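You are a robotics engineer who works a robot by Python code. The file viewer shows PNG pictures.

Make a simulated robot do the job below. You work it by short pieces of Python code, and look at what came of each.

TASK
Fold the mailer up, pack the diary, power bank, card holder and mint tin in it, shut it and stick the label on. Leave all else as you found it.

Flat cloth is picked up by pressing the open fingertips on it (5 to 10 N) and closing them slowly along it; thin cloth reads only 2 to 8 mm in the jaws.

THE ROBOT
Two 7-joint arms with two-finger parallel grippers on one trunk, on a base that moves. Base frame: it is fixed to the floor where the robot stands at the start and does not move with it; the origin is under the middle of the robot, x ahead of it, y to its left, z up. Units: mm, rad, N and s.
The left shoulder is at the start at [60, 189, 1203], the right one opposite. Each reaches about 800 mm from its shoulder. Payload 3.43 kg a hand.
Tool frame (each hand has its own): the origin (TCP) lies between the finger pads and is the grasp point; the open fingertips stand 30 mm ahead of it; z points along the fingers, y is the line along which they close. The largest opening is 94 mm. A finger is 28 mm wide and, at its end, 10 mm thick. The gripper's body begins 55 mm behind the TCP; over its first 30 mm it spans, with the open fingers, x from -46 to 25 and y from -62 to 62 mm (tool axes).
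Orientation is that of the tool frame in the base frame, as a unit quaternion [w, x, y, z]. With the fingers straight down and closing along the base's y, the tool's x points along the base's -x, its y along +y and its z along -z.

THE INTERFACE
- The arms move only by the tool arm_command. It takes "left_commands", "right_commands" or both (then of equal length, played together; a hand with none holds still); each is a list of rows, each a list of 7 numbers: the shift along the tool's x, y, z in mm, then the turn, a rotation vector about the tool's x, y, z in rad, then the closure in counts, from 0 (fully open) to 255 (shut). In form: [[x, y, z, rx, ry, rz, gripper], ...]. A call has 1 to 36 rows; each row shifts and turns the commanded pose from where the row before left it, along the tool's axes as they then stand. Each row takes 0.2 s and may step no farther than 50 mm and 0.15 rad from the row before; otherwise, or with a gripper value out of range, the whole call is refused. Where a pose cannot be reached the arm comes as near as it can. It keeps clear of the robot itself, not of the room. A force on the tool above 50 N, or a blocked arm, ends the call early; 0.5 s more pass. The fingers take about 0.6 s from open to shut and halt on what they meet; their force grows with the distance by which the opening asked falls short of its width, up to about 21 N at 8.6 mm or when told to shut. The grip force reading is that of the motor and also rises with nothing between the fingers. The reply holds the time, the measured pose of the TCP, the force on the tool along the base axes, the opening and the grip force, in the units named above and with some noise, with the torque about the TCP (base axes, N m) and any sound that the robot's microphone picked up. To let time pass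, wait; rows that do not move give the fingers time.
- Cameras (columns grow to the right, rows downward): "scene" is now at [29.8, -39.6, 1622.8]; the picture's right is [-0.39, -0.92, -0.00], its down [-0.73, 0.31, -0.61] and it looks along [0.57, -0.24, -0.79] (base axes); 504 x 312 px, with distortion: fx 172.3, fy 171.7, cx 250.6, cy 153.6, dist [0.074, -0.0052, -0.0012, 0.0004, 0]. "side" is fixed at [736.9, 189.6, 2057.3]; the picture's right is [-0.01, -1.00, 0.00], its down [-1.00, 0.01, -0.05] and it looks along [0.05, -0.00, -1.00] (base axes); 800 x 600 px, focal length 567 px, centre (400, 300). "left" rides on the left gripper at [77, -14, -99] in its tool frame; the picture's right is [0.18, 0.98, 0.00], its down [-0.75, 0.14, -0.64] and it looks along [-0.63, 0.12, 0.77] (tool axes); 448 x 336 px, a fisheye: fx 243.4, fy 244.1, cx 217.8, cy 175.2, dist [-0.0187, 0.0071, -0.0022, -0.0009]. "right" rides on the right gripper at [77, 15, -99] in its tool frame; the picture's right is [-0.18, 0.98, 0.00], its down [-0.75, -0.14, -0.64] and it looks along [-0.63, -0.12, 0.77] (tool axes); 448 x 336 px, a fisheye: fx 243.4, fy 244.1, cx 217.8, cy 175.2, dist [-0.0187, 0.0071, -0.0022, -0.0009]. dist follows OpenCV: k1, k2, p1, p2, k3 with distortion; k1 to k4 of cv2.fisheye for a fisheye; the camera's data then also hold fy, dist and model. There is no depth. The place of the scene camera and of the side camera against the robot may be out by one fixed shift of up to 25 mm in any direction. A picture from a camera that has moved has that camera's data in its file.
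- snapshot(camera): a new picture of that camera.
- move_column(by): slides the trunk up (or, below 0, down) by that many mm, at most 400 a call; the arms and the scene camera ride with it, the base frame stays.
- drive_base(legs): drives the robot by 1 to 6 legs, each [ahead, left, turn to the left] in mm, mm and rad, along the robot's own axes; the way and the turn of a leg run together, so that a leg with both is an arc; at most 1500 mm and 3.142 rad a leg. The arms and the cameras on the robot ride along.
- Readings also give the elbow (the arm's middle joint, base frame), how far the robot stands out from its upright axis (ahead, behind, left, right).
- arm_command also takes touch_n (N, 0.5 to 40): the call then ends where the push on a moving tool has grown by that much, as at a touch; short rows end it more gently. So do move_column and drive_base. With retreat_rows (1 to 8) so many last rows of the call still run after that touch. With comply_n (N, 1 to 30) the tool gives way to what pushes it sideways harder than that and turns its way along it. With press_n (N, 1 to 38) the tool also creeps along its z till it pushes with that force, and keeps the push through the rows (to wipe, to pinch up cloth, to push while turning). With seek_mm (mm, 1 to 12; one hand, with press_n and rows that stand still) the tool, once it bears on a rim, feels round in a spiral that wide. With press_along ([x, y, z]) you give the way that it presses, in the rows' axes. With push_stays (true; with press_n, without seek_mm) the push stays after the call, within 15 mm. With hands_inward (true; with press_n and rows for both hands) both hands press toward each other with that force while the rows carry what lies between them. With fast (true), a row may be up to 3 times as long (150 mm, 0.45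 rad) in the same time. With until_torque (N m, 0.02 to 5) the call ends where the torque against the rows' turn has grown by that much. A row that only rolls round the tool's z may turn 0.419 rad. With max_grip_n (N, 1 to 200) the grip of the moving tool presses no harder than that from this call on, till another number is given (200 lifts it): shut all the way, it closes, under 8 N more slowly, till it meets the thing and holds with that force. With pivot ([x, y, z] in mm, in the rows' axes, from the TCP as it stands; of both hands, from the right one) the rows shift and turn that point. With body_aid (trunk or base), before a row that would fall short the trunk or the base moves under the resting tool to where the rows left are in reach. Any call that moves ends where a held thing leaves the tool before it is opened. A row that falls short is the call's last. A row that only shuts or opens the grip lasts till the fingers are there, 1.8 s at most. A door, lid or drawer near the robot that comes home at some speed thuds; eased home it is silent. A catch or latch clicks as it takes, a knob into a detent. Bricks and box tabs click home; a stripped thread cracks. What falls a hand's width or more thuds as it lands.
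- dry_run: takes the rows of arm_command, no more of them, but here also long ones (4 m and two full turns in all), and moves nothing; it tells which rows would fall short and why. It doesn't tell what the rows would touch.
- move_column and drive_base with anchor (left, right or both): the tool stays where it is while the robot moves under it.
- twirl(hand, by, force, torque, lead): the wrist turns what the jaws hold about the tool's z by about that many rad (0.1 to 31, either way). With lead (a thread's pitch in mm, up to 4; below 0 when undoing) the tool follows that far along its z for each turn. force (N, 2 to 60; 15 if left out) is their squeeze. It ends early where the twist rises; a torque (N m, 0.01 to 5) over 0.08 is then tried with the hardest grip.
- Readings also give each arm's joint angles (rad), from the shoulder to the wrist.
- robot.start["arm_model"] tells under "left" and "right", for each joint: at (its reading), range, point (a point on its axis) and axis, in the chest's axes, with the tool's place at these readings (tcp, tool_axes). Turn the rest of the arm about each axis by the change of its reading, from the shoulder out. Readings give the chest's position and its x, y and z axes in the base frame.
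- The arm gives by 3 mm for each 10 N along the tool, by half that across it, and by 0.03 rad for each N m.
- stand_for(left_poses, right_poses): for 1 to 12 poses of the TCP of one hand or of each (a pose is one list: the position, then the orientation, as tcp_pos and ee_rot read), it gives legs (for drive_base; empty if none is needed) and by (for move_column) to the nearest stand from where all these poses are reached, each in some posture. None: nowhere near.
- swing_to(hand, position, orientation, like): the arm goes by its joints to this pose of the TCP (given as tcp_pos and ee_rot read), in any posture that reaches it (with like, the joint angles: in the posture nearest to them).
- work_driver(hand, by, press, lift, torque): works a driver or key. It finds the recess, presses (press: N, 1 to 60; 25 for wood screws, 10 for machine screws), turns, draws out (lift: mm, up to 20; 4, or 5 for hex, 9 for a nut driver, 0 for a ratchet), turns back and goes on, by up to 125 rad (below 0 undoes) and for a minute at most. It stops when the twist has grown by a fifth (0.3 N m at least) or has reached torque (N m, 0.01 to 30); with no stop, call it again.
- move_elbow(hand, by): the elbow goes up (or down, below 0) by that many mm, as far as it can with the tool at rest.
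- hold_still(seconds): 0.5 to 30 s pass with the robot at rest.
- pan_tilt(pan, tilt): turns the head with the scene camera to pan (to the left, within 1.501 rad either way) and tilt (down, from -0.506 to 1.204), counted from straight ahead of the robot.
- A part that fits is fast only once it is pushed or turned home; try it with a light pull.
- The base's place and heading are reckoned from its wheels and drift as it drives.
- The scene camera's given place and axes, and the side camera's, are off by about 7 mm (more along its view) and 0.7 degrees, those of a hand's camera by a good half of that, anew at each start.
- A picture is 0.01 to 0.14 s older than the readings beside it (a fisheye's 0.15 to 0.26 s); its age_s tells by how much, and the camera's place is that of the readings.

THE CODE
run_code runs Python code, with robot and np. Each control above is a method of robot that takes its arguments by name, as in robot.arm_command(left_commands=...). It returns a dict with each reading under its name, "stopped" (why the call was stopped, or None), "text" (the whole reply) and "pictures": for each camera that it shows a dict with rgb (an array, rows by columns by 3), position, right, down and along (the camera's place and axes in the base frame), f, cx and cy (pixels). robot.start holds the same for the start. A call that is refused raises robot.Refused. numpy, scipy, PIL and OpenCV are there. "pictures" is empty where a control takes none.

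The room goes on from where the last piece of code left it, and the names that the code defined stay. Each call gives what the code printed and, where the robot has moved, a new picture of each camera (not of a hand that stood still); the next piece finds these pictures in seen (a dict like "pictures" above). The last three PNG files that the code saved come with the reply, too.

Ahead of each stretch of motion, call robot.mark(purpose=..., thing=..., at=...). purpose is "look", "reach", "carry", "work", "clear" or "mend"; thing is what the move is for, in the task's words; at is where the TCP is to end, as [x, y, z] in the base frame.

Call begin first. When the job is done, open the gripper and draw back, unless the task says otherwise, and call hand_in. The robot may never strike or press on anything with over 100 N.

Request:
begin()

```text
The code runs in /workdir/runs/start0.
time: 0.0
left_tcp_pos: [347.6, -45.1, 960.8]
left_ee_rot: [-0.001, 0.0, 1.0, 0.001]
left_force: [-0.2, 0.1, -0.4]
left_wrist_torque: [-0.02, -0.03, 0.01]
left_gripper_width: 93.9
left_grip_force: 0.2
left_joint angles: [-0.682, 0.579, 0.349, 1.826, 0.0, 0.387, 0.682]
left_elbow: [243.3, 40.3, 1404.5]
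right_tcp_pos: [277.5, -365.7, 955.5]
right_ee_rot: [-0.001, 0.0, 1.0, 0.001]
right_force: [-0.1, -0.6, -0.7]
right_wrist_torque: [0.03, 0.0, 0.01]
right_gripper_width: 93.8
right_grip_force: 0.0
right_joint angles: [0.677, 0.323, 0.599, 2.046, -0.002, 0.173, -0.677]
right_elbow: [213.9, -312.9, 1420.6]
trunk travel left (down, up): [-775.0, 215.0]
robot x, y, heading: [-0.6, -1.1, 0.003]
stands out: [402.0, 230.0, 280.0, 427.0]
chest position: [2.0, -1.4, 1202.5]
chest axes: [[1.0, 0.0, -0.0012], [0.0, 1.0, 0.0013], [0.0012, -0.0013, 1.0]]
head pan, tilt: [-0.403, 0.908]
at 0 s; pictures: scene, right, left, side
```

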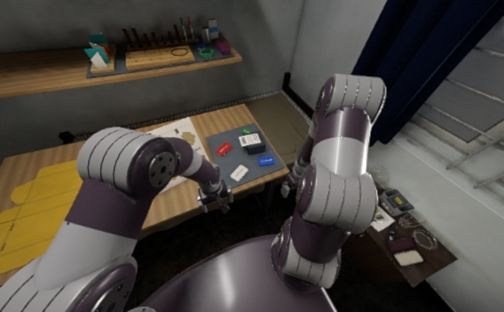

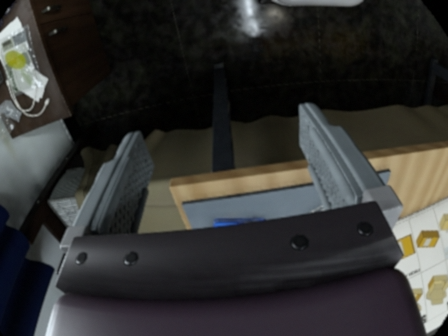

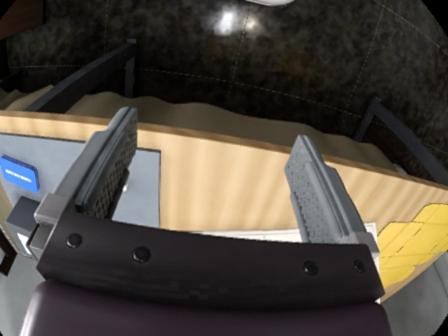

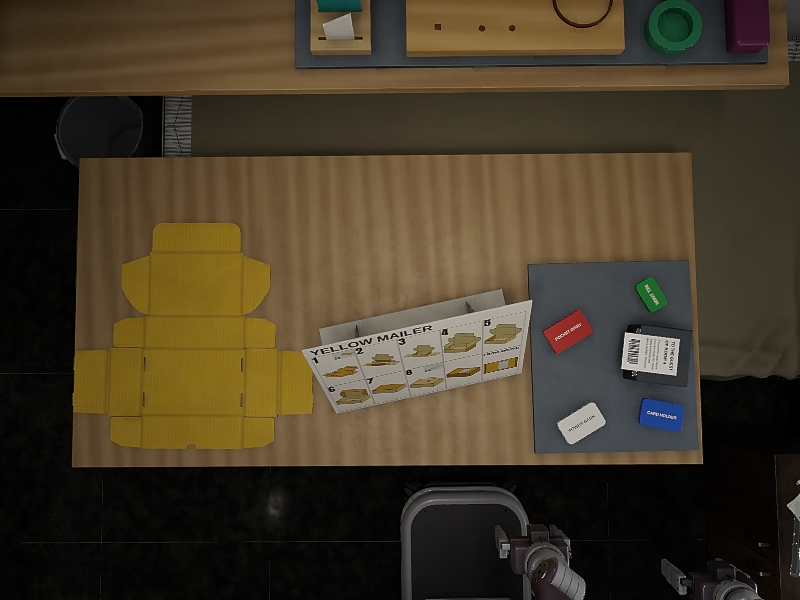

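```python
import numpy as np, cv2, json
from PIL import Image
S=robot.start
print(S.keys())
for k,v in S.items():
    if k not in('pictures','text'): print(k,v)
for c,p in S['pictures'].items():
    print(c,{k:v for k,v in p.items() if k!='rgb'})
def crop(p,box,s,name):
    im=Image.fromarray(p['rgb'] if isinstance(p,dict) else p).crop(box)
    im=im.resize((int(im.width*s),int(im.height*s)),Image.BICUBIC); im.save(name)
sd=S['pictures']['side']
crop(sd,(290,280,550,430),6,'a.png')
crop(sd,(60,210,330,470),5,'b.png')
crop(sd,(510,240,720,470),5,'c.png')
```

```text
dict_keys(['stopped', 'text', 'time', 'left_tcp_pos', 'left_ee_rot', 'left_force', 'left_wrist_torque', 'left_gripper_width', 'left_grip_force', 'left_joint angles', 'left_elbow', 'right_tcp_pos', 'right_ee_rot', 'right_force', 'right_wrist_torque', 'right_gripper_width', 'right_grip_force', 'right_joint angles', 'right_elbow', 'trunk travel left (down, up)', 'robot x, y, heading', 'stands out', 'chest position', 'chest axes', 'head pan, tilt', 'pictures', 'arm_model'])
stopped None
time 0.0
left_tcp_pos [347.6, -45.1, 960.8]
left_ee_rot [-0.001, 0.0, 1.0, 0.001]
left_force [-0.2, 0.1, -0.4]
left_wrist_torque [-0.02, -0.03, 0.01]
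left_gripper_width 93.9
left_grip_force 0.2
left_joint angles [-0.682, 0.579, 0.349, 1.826, 0.0, 0.387, 0.682]
left_elbow [243.3, 40.3, 1404.5]
right_tcp_pos [277.5, -365.7, 955.5]
right_ee_rot [-0.001, 0.0, 1.0, 0.001]
right_force [-0.1, -0.6, -0.7]
right_wrist_torque [0.03, 0.0, 0.01]
right_gripper_width 93.8
right_grip_force 0.0
right_joint angles [0.677, 0.323, 0.599, 2.046, -0.002, 0.173, -0.677]
right_elbow [213.9, -312.9, 1420.6]
trunk travel left (down, up) [-775.0, 215.0]
robot x, y, heading [-0.6, -1.1, 0.003]
stands out [402.0, 230.0, 280.0, 427.0]
chest position [2.0, -1.4, 1202.5]
chest axes [[1.0, 0.0, -0.0012], [0.0, 1.0, 0.0013], [0.0012, -0.0013, 1.0]]
head pan, tilt [-0.403, 0.908]
arm_model {'left': {'at': [-0.68242, 0.57893, 0.34959, 1.82596, 0.00035, 0.38694, 0.68207], 'range': [[-2.25147, 2.25147], [-0.31416, 2.70526], [-0.45379, 1.65806], [0.03491, 2.56563], [-2.86234, 2.86234], [-2.00713, 0.95993], [-3.00197, 3.00197]], 'point': [[58.7, 190.3, -99.8], [58.6, 190.4, 0.2], [125.8, 135.8, 133.3], [240.5, 42.6, 200.9], [290.9, 1.7, 133.9], [345.0, -42.4, -36.3], [345.1, -42.5, -106.3]], 'axis': [[-0.0012, 0.0013, 1.0], [0.6307, 0.776, -0.0003], [0.6307, 0.776, -0.0003], [0.6307, 0.776, -0.0003], [-0.2941, 0.2394, 0.9253], [0.6304, 0.7762, -0.0004], [-0.0013, 0.0016, 1.0]], 'slides': [False, False, False, False, False, False, False], 'tcp': [345.3, -42.7, -241.3], 'tool_axes': [[-1.0, 0.0, -0.0013], [0.0, 1.0, -0.0016], [0.0013, -0.0016, -1.0]]}, 'right': {'at': [0.67789, 0.32358, 0.59865, 2.04622, -0.00122, 0.17279, -0.67701], 'range': [[-2.25147, 2.25147], [-0.31416, 2.70526], [-0.45379, 1.65806], [0.03491, 2.56563], [-2.86234, 2.86234], [-2.00713, 0.95993], [-3.00197, 3.00197]], 'point': [[58.7, -187.4, -99.3], [58.6, -187.2, 0.7], [97.7, -218.7, 151.3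], [212.5, -311.1, 219.8], [250.8, -342.0, 140.7], [275.7, -362.1, -40.5], [275.8, -362.2, -110.5]], 'axis': [[0.0012, -0.0013, -1.0], [0.6272, 0.7789, -0.0003], [0.6272, 0.7789, -0.0003], [0.6272, 0.7789, -0.0003], [0.1353, -0.1094, -0.9847], [0.6263, 0.7796, -0.0005], [0.0013, -0.0017, -1.0]], 'slides': [False, False, False, False, False, False, False], 'tcp': [276.0, -362.4, -245.5], 'tool_axes': [[-1.0, -0.0001, -0.0013], [-0.0001, 1.0, -0.0017], [0.0013, -0.0017, -1.0]]}}
scene {'position': array([  29.8,  -39.6, 1622.8]), 'right': array([-3.92e-01, -9.20e-01, -8.00e-04]), 'down': array([-0.7254,  0.3096, -0.6148]), 'along': array([ 0.5659, -0.2404, -0.7887]), 'f': 172.3, 'cx': 250.6, 'cy': 153.6, 'fy': 171.7, 'dist': array([ 0.074 , -0.0052, -0.0012,  0.0004,  0.    ]), 'model': 'radial', 'age_s': 0.101}
right {'position': array([ 200.4, -350.2, 1054.7]), 'right': array([0.1828, 0.9831, 0.001 ]), 'down': array([ 0.754 , -0.1409,  0.6416]), 'along': array([ 0.631 , -0.1166, -0.767 ]), 'f': 243.4, 'cx': 217.8, 'cy': 175.2, 'fy': 244.1, 'dist': array([-0.0187,  0.0071, -0.0022, -0.0009]), 'model': 'fisheye', 'age_s': 0.198}
left {'position': array([ 270.2,  -59.9, 1058.5]), 'right': array([-0.1853,  0.9827,  0.0015]), 'down': array([0.7535, 0.1412, 0.6421]), 'along': array([ 0.6308,  0.1201, -0.7667]), 'f': 243.4, 'cx': 217.8, 'cy': 175.2, 'fy': 244.1, 'dist': array([-0.0187,  0.0071, -0.0022, -0.0009]), 'model': 'fisheye', 'age_s': 0.237}
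side {'position': array([ 736.9,  189.6, 2057.3]), 'right': array([-0.0145, -0.9999,  0.    ]), 'down': array([-0.9984,  0.0145, -0.0549]), 'along': array([ 5.490e-02, -8.000e-04, -9.985e-01]), 'f': 567.4, 'cx': 400.0, 'cy': 300.0, 'age_s': 0.09}
at 0 s; pictures: a.png, b.png, c.png
```

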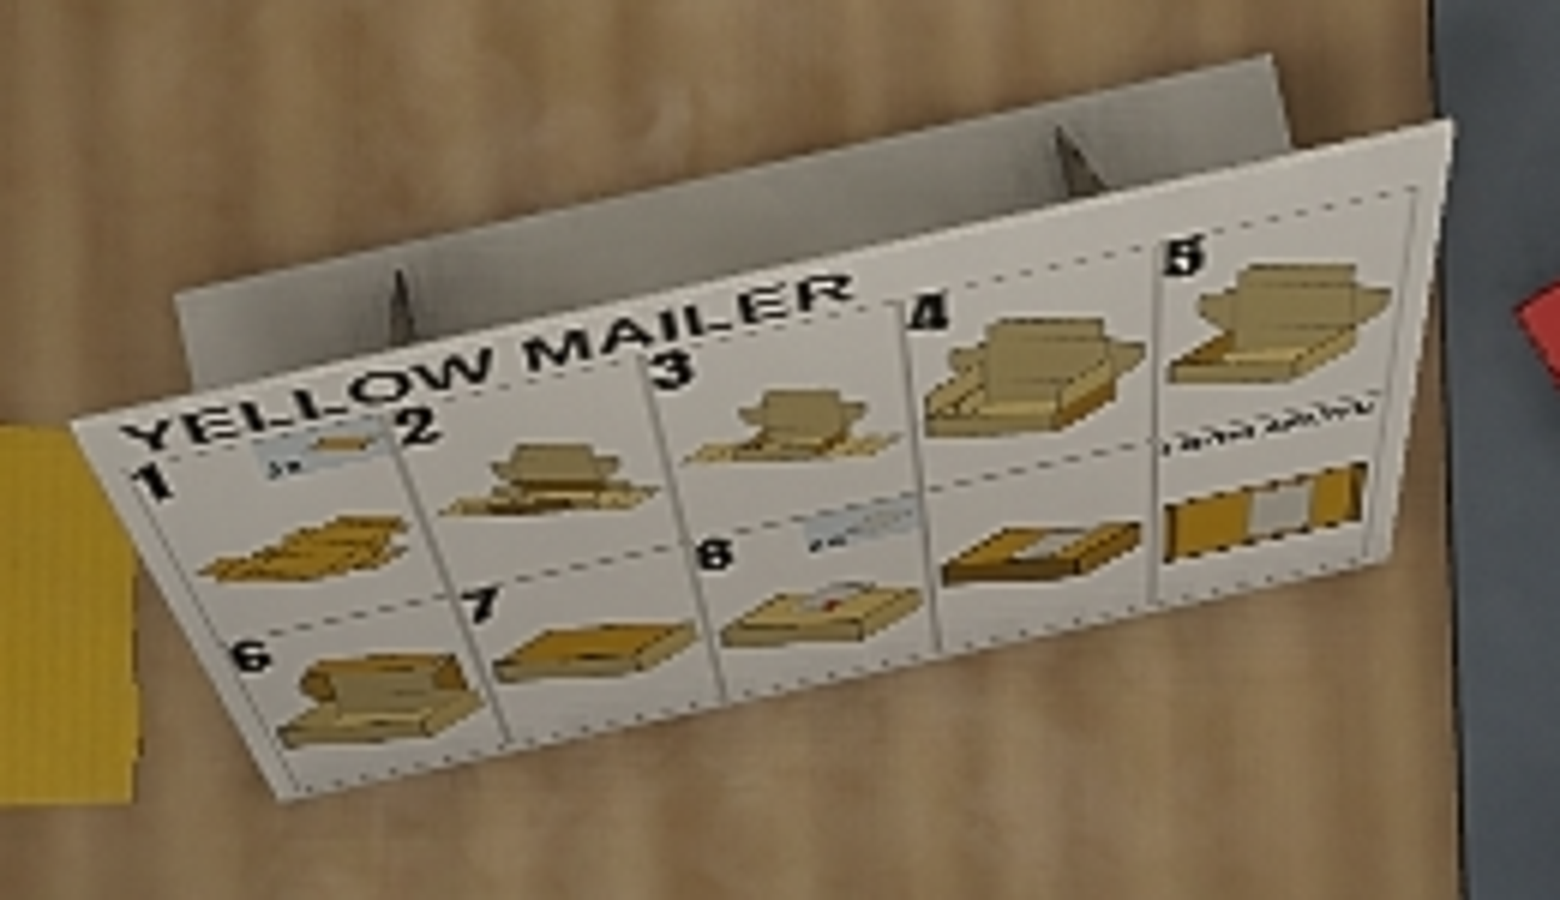

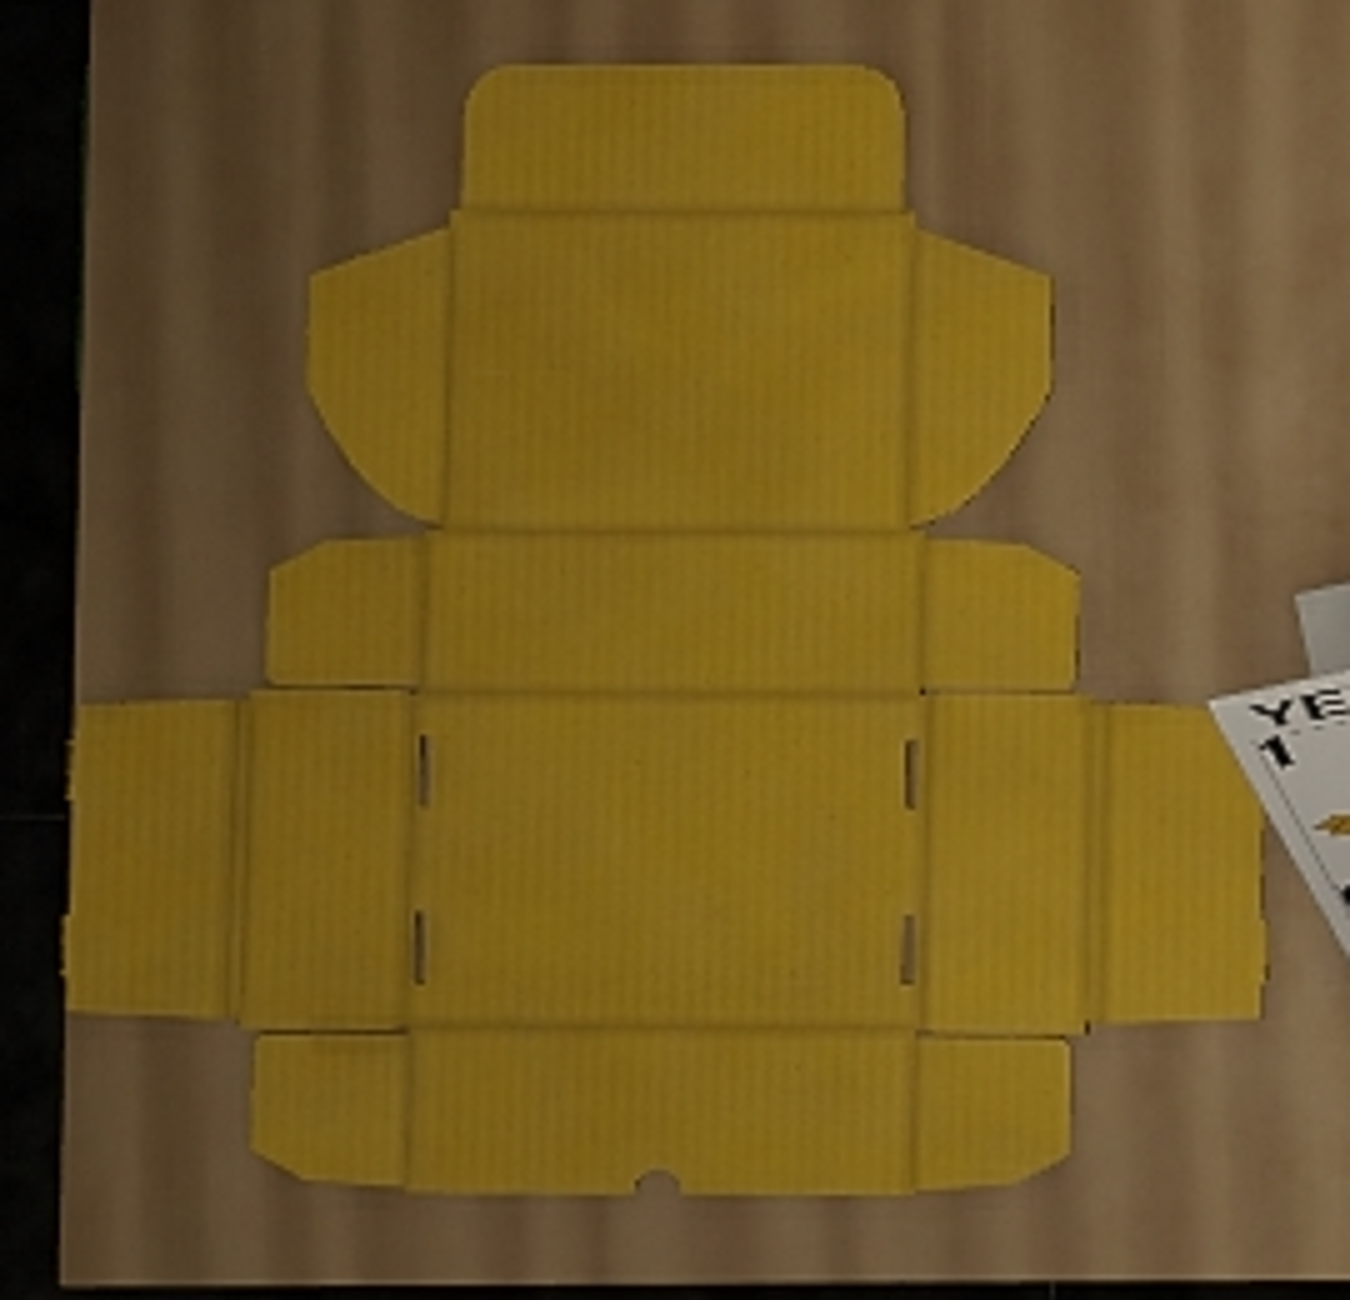

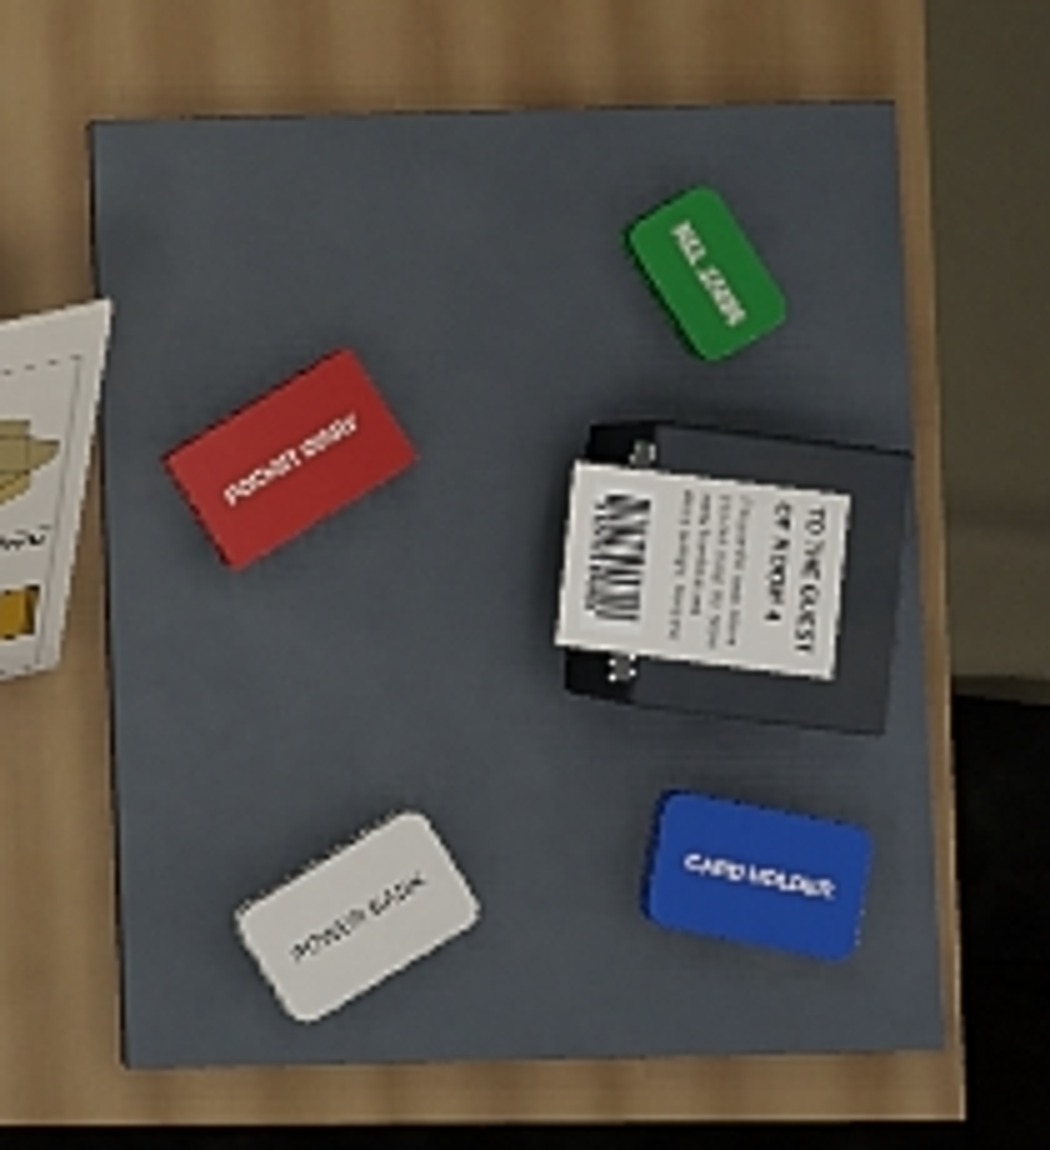

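```python
from scipy.spatial.transform import Rotation as Rot
from scipy.optimize import least_squares
np.set_printoptions(precision=1,suppress=True,linewidth=150)
def camR(p): return np.array([p['right'],p['down'],p['along']],float)
def Kmat(p): return np.array([[p['f'],0,p['cx']],[0,p.get('fy',p['f']),p['cy']],[0,0,1.]])
def ray(p,uv):
    uv=np.array(uv,float).reshape(-1,1,2); m=p.get('model')
    if m=='fisheye': n=cv2.fisheye.undistortPoints(uv,Kmat(p),np.array(p['dist'],float)).reshape(-1,2)
    elif m=='radial': n=cv2.undistortPointsIter(uv,Kmat(p),np.array(p['dist'],float),None,None,(3,100,1e-9)).reshape(-1,2)
    else: n=(uv.reshape(-1,2)-[p['cx'],p['cy']])/p['f']
    d=np.c_[n,np.ones(len(n))]@camR(p)
    return d/np.linalg.norm(d,axis=1)[:,None]
def onz(p,uv,z):
    d=ray(p,uv); o=np.array(p['position'],float)
    return o+d*((z-o[2])/d[:,2])[:,None]
def proj(p,X):
    X=np.array(X,float).reshape(-1,3); c=(X-p['position'])@camR(p).T; m=p.get('model')
    if m=='fisheye':
        r=np.hypot(c[:,0],c[:,1])+1e-9; th=np.arctan2(r,c[:,2]); k=p['dist']
        td=th*(1+k[0]*th**2+k[1]*th**4+k[2]*th**6+k[3]*th**8)
        return np.c_[p['f']*td*c[:,0]/r+p['cx'],p['fy']*td*c[:,1]/r+p['cy']]
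    if m=='radial':
        return cv2.projectPoints(c,np.zeros(3),np.zeros(3),Kmat(p),np.array(p['dist'],float))[0].reshape(-1,2)
    return c[:,:2]/c[:,2:]*p['f']+[p['cx'],p['cy']]
def tri(obs):
    A=np.zeros((3,3));b=np.zeros(3);L=[]
    for p,uv in obs:
        d=ray(p,uv)[0];M=np.eye(3)-np.outer(d,d);A+=M;b+=M@p['position'];L.append((M,p['position']))
    X=np.linalg.solve(A,b)
    return X,[round(float(np.linalg.norm(M@(X-o))),1) for M,o in L]
P0=S['pictures']
crop(P0['scene'],(100,80,320,240),6,'a.png')
crop(P0['left'],(0,0,448,336),3,'b.png')
crop(P0['right'],(0,0,448,336),3,'c.png')
```

```text
at 0 s; pictures: a.png, b.png, c.png
```

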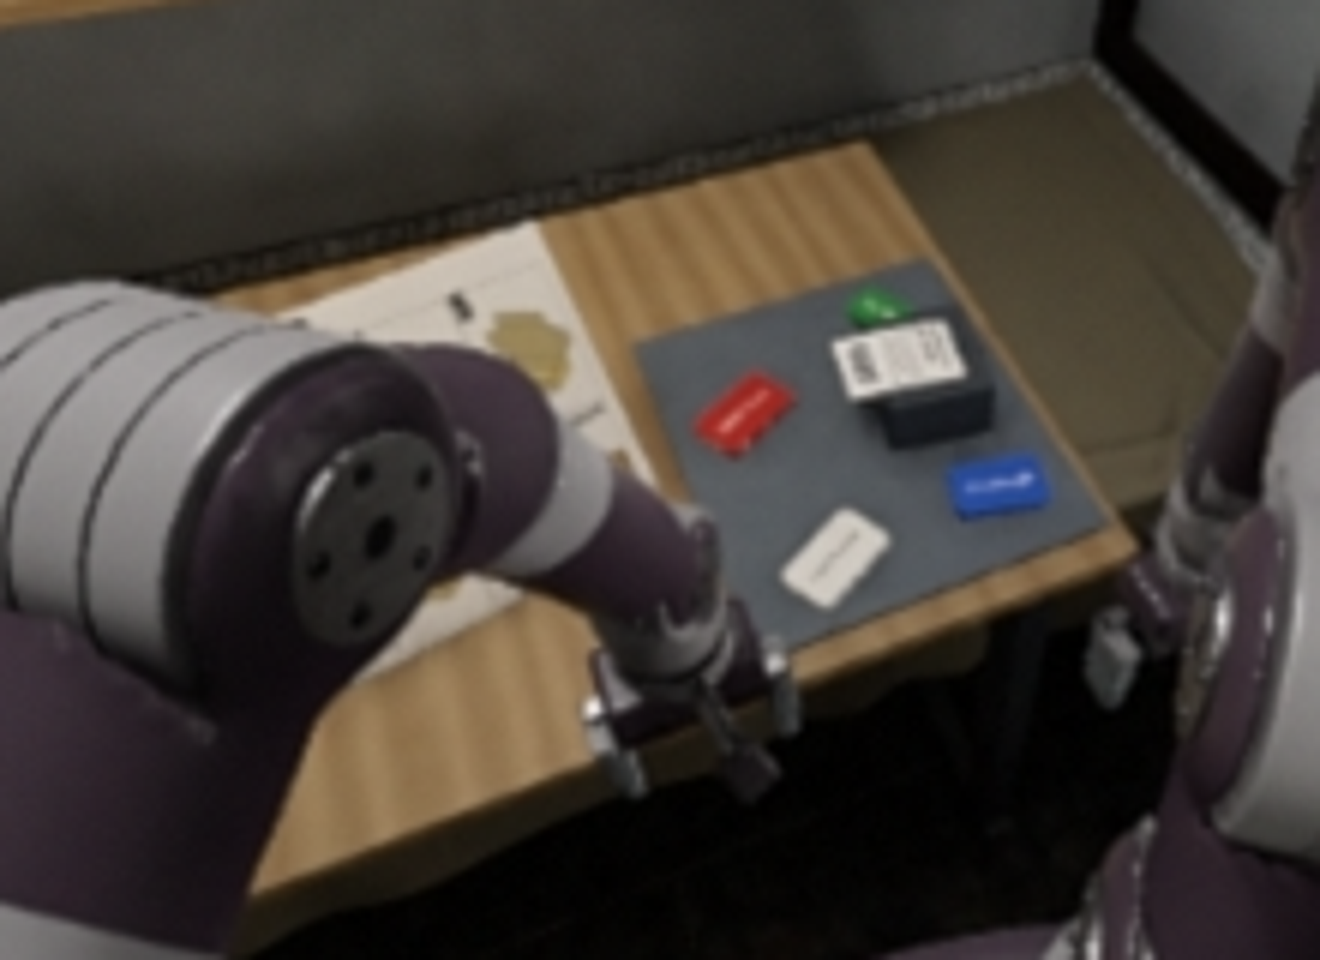

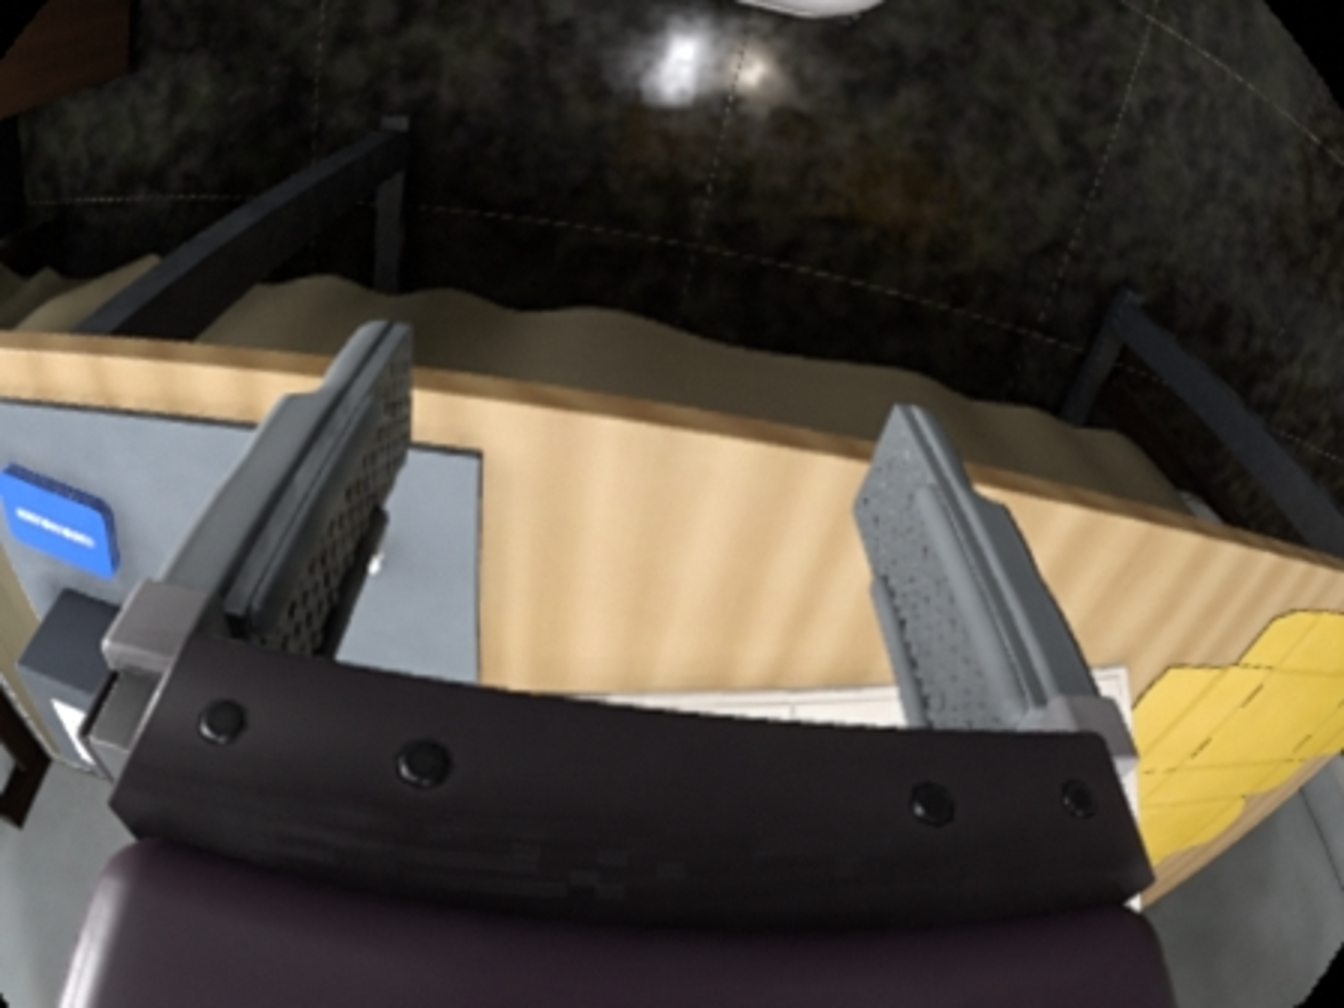

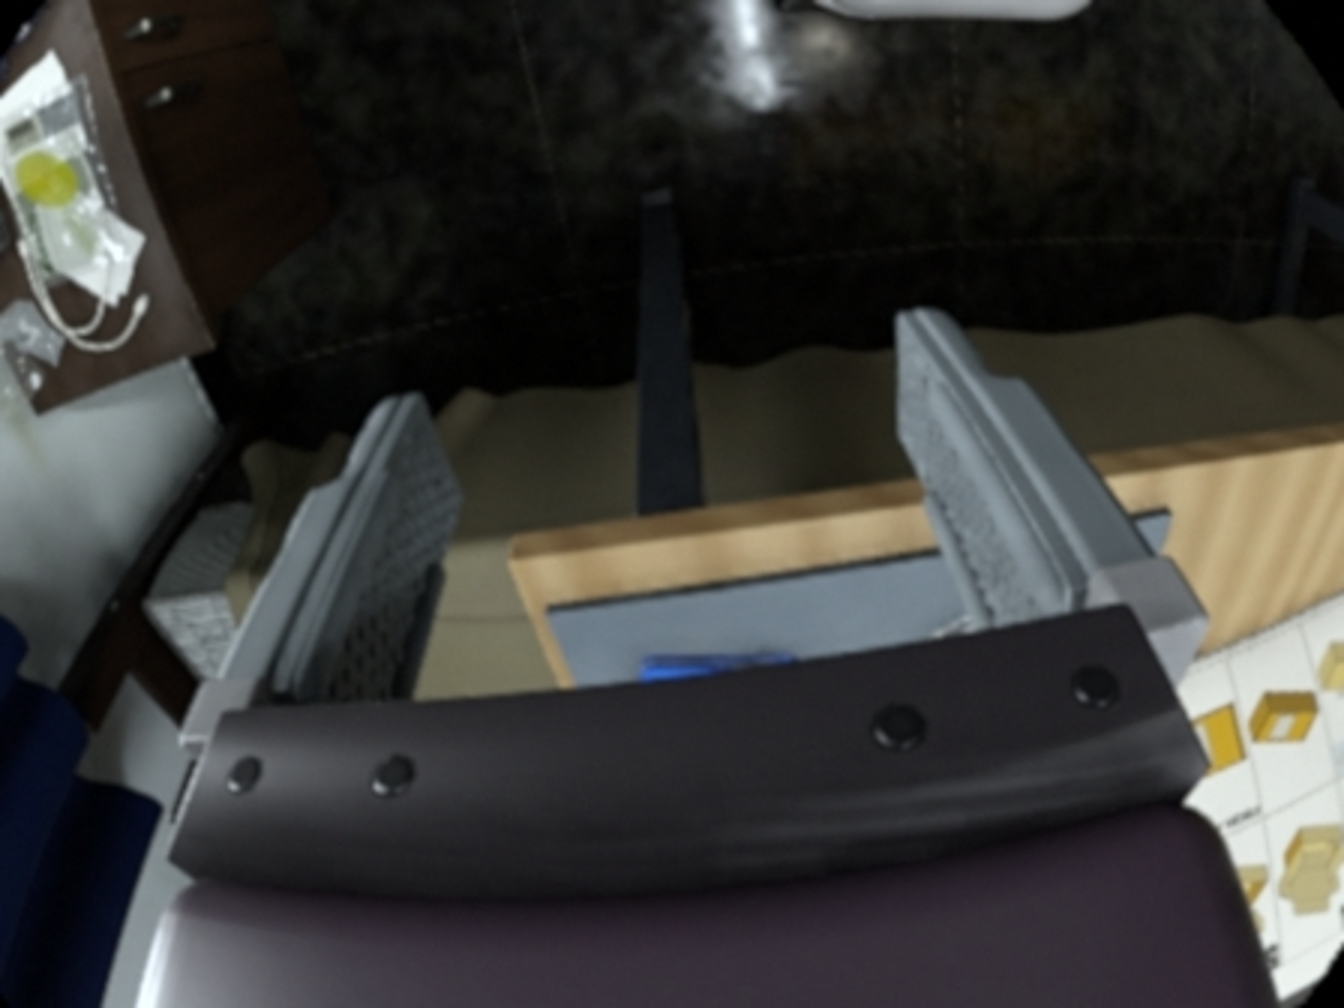

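```python
sd=P0['side'];sc=P0['scene'];lc=P0['left'];rc=P0['right']
def c_(x0,y0,s,u,v): return (x0+u/s-0.5,y0+v/s-0.5)
pts={'tabNR':[(sd,c_(510,240,5,966,1119)),(sc,c_(100,80,6,1138,547)),(rc,c_(0,0,3,511,558))],
'matNR':[(sd,c_(510,240,5,945,1049)),(sc,c_(100,80,6,1105,522)),(rc,c_(0,0,3,549,610))],
'matNL':[(sd,c_(510,240,5,126,1067)),(lc,c_(0,0,3,481,455)),(rc,c_(0,0,3,1170,514))],
'matFL':[(sd,c_(510,240,5,93,123)),(sc,c_(100,80,6,637,343))],
'matFR':[(sd,c_(510,240,5,893,102)),(sc,c_(100,80,6,930,258))],
'tabFR':[(sd,(691,152.5)),(sc,c_(100,80,6,866,141))],
'cardTR':[(sd,c_(290,280,6,1452,120)),(sc,c_(100,80,6,534,220))],
'lab1':[(sd,c_(510,240,5,577,461)),(sc,c_(100,80,6,830,337))],
'lab2':[(sd,c_(510,240,5,555,643)),(sc,c_(100,80,6,850,400))],
'lab3':[(sd,c_(510,240,5,832,680)),(sc,c_(100,80,6,967,376))],
'lab4':[(sd,c_(510,240,5,851,495)),(sc,c_(100,80,6,945,318))],
}
for k,o in pts.items():
    print(k,tri(o))
print(tri(pts['matNL'][1:]))
for k in ['tabNR','matNR']:
    print(k,tri([pts[k][0],pts[k][2]]),tri([pts[k][1],pts[k][2]]))
```

```text
tabNR (array([ 435.4, -466.7,  778.1]), [10.8, 13.4, 2.9])
matNR (array([ 468.5, -452.5,  786.3]), [12.6, 17.3, 5.0])
matNL (array([ 463.6, -102.6,  790.1]), [1.4, 0.5, 1.8])
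matFL (array([880.5, -88.1, 789.3]), [12.1, 12.1])
matFR (array([ 886.5, -446.3,  785.9]), [13.7, 13.7])
tabFR (array([1130.9, -462.1,  785.4]), [15.0, 15.0])
cardTR (array([ 787.3,  -33. , 1050.3]), [11.9, 11.9])
lab1 (array([ 727.6, -264.2,  875.2]), [13.1, 13.1])
lab2 (array([ 651.7, -256.2,  863.7]), [13.7, 13.7])
lab3 (array([ 635.6, -372.8,  862.8]), [12.4, 12.4])
lab4 (array([ 712.7, -382.7,  867.7]), [11.3, 11.3])
(array([ 461.8, -102.6,  791.7]), [0.8, 0.8])
tabNR (array([ 434.7, -473. ,  780.4]), [4.1, 4.1]) (array([ 445.1, -468.7,  761. ]), [7.7, 7.7])
matNR (array([ 467.2, -460.7,  788.9]), [4.1, 4.1]) (array([ 482. , -454.7,  765.5]), [10.4, 10.4])
at 0 s; pictures: none, as the robot has not moved
```

```python
def B(u,v): return c_(60,210,5,u,v)
bp={'tuckFL':(465,66),'tuckFR':(905,66),'lidFL':(452,211),'lidFR':(914,211),'lidNL':(445,528),'lidNR':(912,528),
'wingL1':(311,276),'wingL2':(308,388),'wingR1':(1051,278),'wingR2':(1051,388),
'bkFL':(428,531),'bkFR':(926,531),'floorFL':(415,693),'floorFR':(925,693),'floorNL':(408,1027),'floorNR':(921,1027),
'frontNL':(407,1191),'frontNR':(915,1192),'earNL':(252,1150),'earNL2':(255,1038),'earNR':(1070,1150),'earFL':(268,683),'earFR':(1076,688),
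'outL_F':(250,691),'outL_N':(240,1028),'inL_F':(232,700),'inL_N':(224,1016),'edgeL_F':(78,707),'edgeL_N':(68,1011),
'outR_F':(1090,697),'outR_N':(1087,1033),'inR_F':(1108,703),'inR_N':(1104,1022),'edgeR_N':(1261,1018),
'slotLF1':(424,735),'slotLF2':(423,806),'slotLN1':(420,912),'slotLN2':(419,983),'slotRF1':(912,740),'slotRF2':(911,808),'slotRN1':(909,915),'slotRN2':(908,984),
'tabNLcorner':(60,1285)}
for k,v in bp.items(): print(k,onz(sd,B(*v),787)[0])
print('table',onz(sd,[(72,467),(79,158),(691,152.5),(703,464)],785))
print('card bottom',onz(sd,[c_(290,280,6,280,801),c_(290,280,6,1391,554),c_(290,280,6,176,296),c_(290,280,6,1271,55)],787))
print('card top',onz(sd,[c_(290,280,6,70,421),c_(290,280,6,1452,120)],1050))
ims=[sd['rgb'].astype(float)]+[robot.snapshot(camera='side')['pictures']['side']['rgb'].astype(float) for i in range(5)]
avg=np.mean(ims,0).astype(np.uint8)
src=np.float32([c_(290,280,6,70,421),c_(290,280,6,1452,120),c_(290,280,6,1391,554),c_(290,280,6,280,801)])
H=cv2.getPerspectiveTransform(src,np.float32([[0,0],[1600,0],[1600,1050],[0,1050]]))
Image.fromarray(cv2.warpPerspective(avg,H,(1600,1050),flags=cv2.INTER_CUBIC)).save('a.png')
```

```text
tuckFL [989.7 745.1 787. ]
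tuckFR [986.8 546.3 787. ]
lidFL [923.9 750.3 787. ]
lidFR [920.9 542.2 787. ]
lidNL [781.1 752.1 787. ]
lidNR [778. 543. 787.]
wingL1 [895.4 813.5 787. ]
wingL2 [844.8 814.2 787. ]
wingR1 [889.6 480.6 787. ]
wingR2 [840.  480.7 787. ]
bkFL [779.8 759.7 787. ]
bkFR [776.6 536.7 787. ]
floorFL [707.6 764.8 787. ]
floorFR [704.3 537.1 787. ]
floorNL [559.9 766.3 787. ]
floorNR [556.6 538.8 787. ]
frontNL [488.1 766.  787. ]
frontNR [484.4 541.5 787. ]
earNL [507.  834.8 787. ]
earNL2 [556.1 834.1 787. ]
earNR [501.8 472.9 787. ]
earFL [713.  830.4 787. ]
earFR [705.5 469.8 787. ]
outL_F [709.5 838.4 787. ]
outL_N [560.6 840.8 787. ]
inL_F [705.6 846.4 787. ]
inL_N [565.9 848.  787. ]
edgeL_F [703.5 915.1 787. ]
edgeL_N [569.1 917.2 787. ]
outR_F [701.4 463.5 787. ]
outR_N [552.9 465.2 787. ]
inR_F [698.6 455.5 787. ]
inR_N [557.6 457.7 787. ]
edgeR_N [558.4 388.  787. ]
slotLF1 [688.8 760.6 787. ]
slotLF2 [657.3 760.7 787. ]
slotLN1 [610.5 761.5 787. ]
slotLN2 [579.2 761.7 787. ]
slotRF1 [683.5 542.9 787. ]
slotRF2 [653.3 543.4 787. ]
slotRN1 [606.  544.2 787. ]
slotRN2 [575.6 544.6 787. ]
tabNLcorner [449.3 918.7 787. ]
table [[ 447.8  918.7  785. ]
 [1141.3  914.7  785. ]
 [1133.8 -479.2  785. ]
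 [ 434.1 -475.9  785. ]]
card bottom [[557.8 333.8 787. ]
 [642.7 -79.2 787. ]
 [744.8 371.  787. ]
 [828.9 -39.2 787. ]]
card top [[ 706.8  364.9 1050. ]
 [ 789.8  -45.  1050. ]]
at 0 s; pictures: a.png
```

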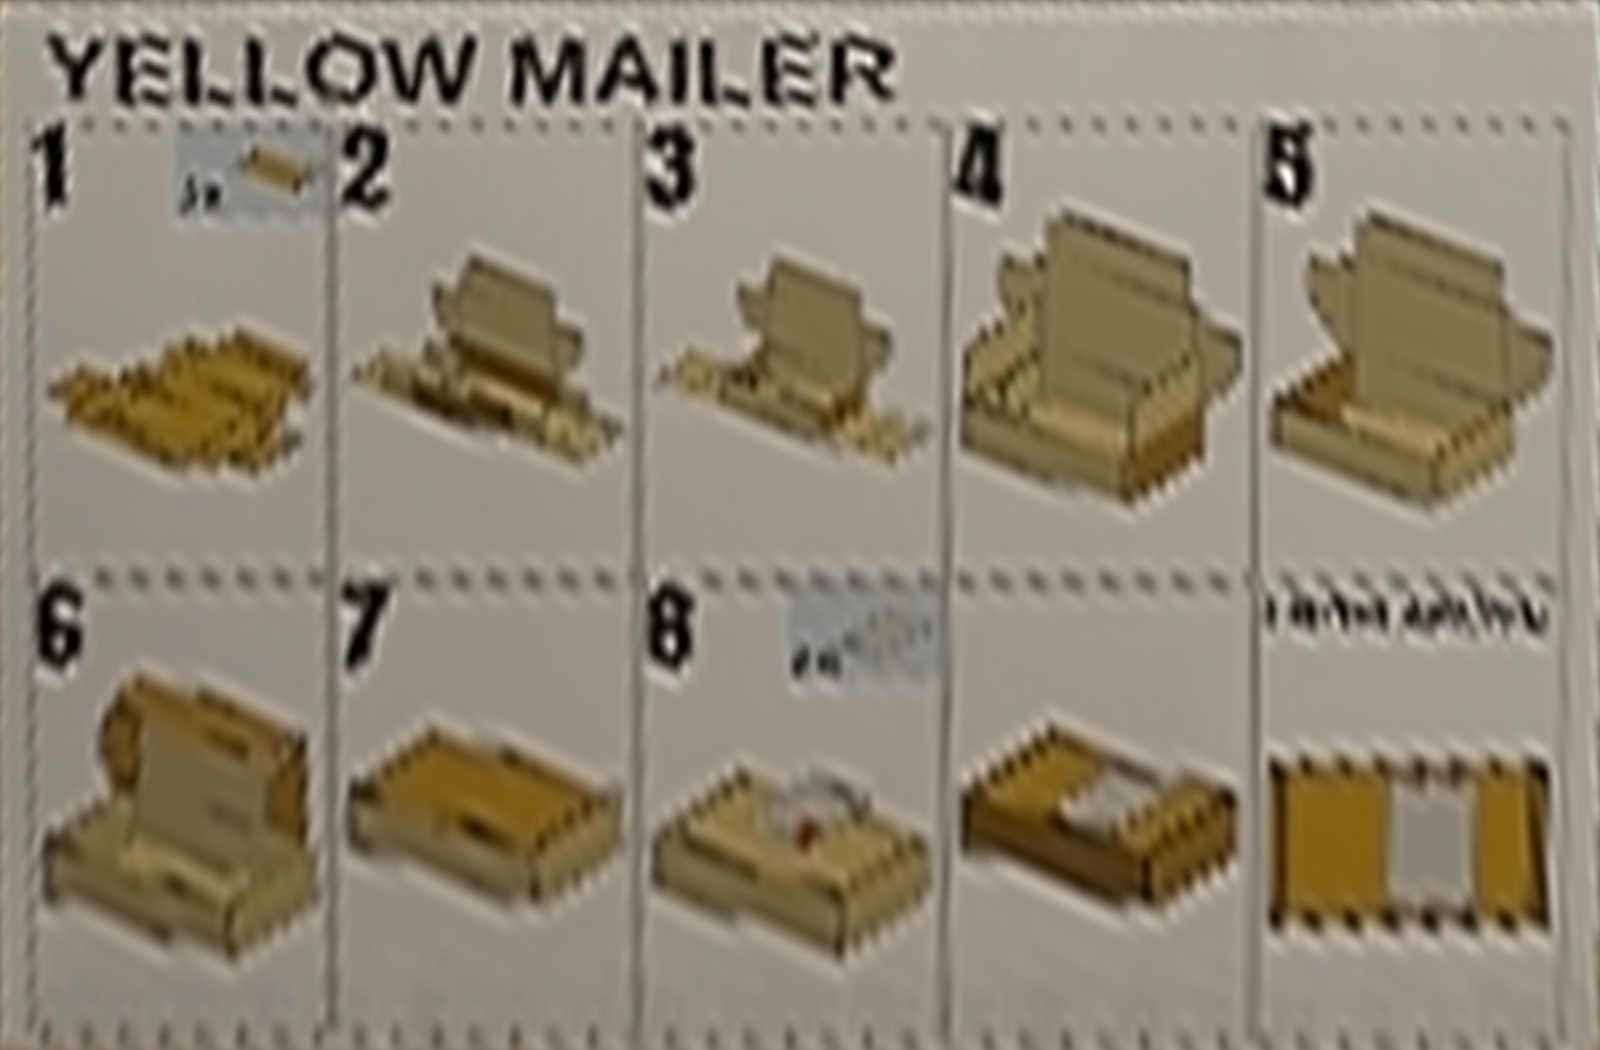

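```python
def overlay(p,polys,box,s,name,col=(255,0,0),pts=None,gamma=1.0):
    a=p['rgb']
    if gamma!=1: a=(255*(a/255.)**gamma).astype(np.uint8)
    im=Image.fromarray(a).crop(box); im=np.array(im.resize((int(im.width*s),int(im.height*s)),Image.BICUBIC))
    for P in polys:
        P=np.array(P,float); Q=np.concatenate([np.linspace(P[i],P[i+1],8) for i in range(len(P)-1)])
        uv=(proj(p,Q)+0.5-box[:2])*s
        cv2.polylines(im,[np.round(uv*16).astype(np.int32)],False,col,1,cv2.LINE_AA,4)
    if pts is not None:
        for q in (proj(p,pts)+0.5-box[:2])*s: cv2.circle(im,(int(q[0]),int(q[1])),3,(0,255,255),1)
    if name: Image.fromarray(im).save(name)
    return im
W={k:onz(sd,B(*v),787)[0] for k,v in bp.items()}
overlay(lc,[],(360,180,448,310),10,'a.png',pts=np.array(list(W.values())))
crop(sc,(0,140,110,290),8,'b.png')
crop(avg,(65,335,195,460),10,'c.png')
```

```text
at 0 s; pictures: a.png, b.png, c.png
```

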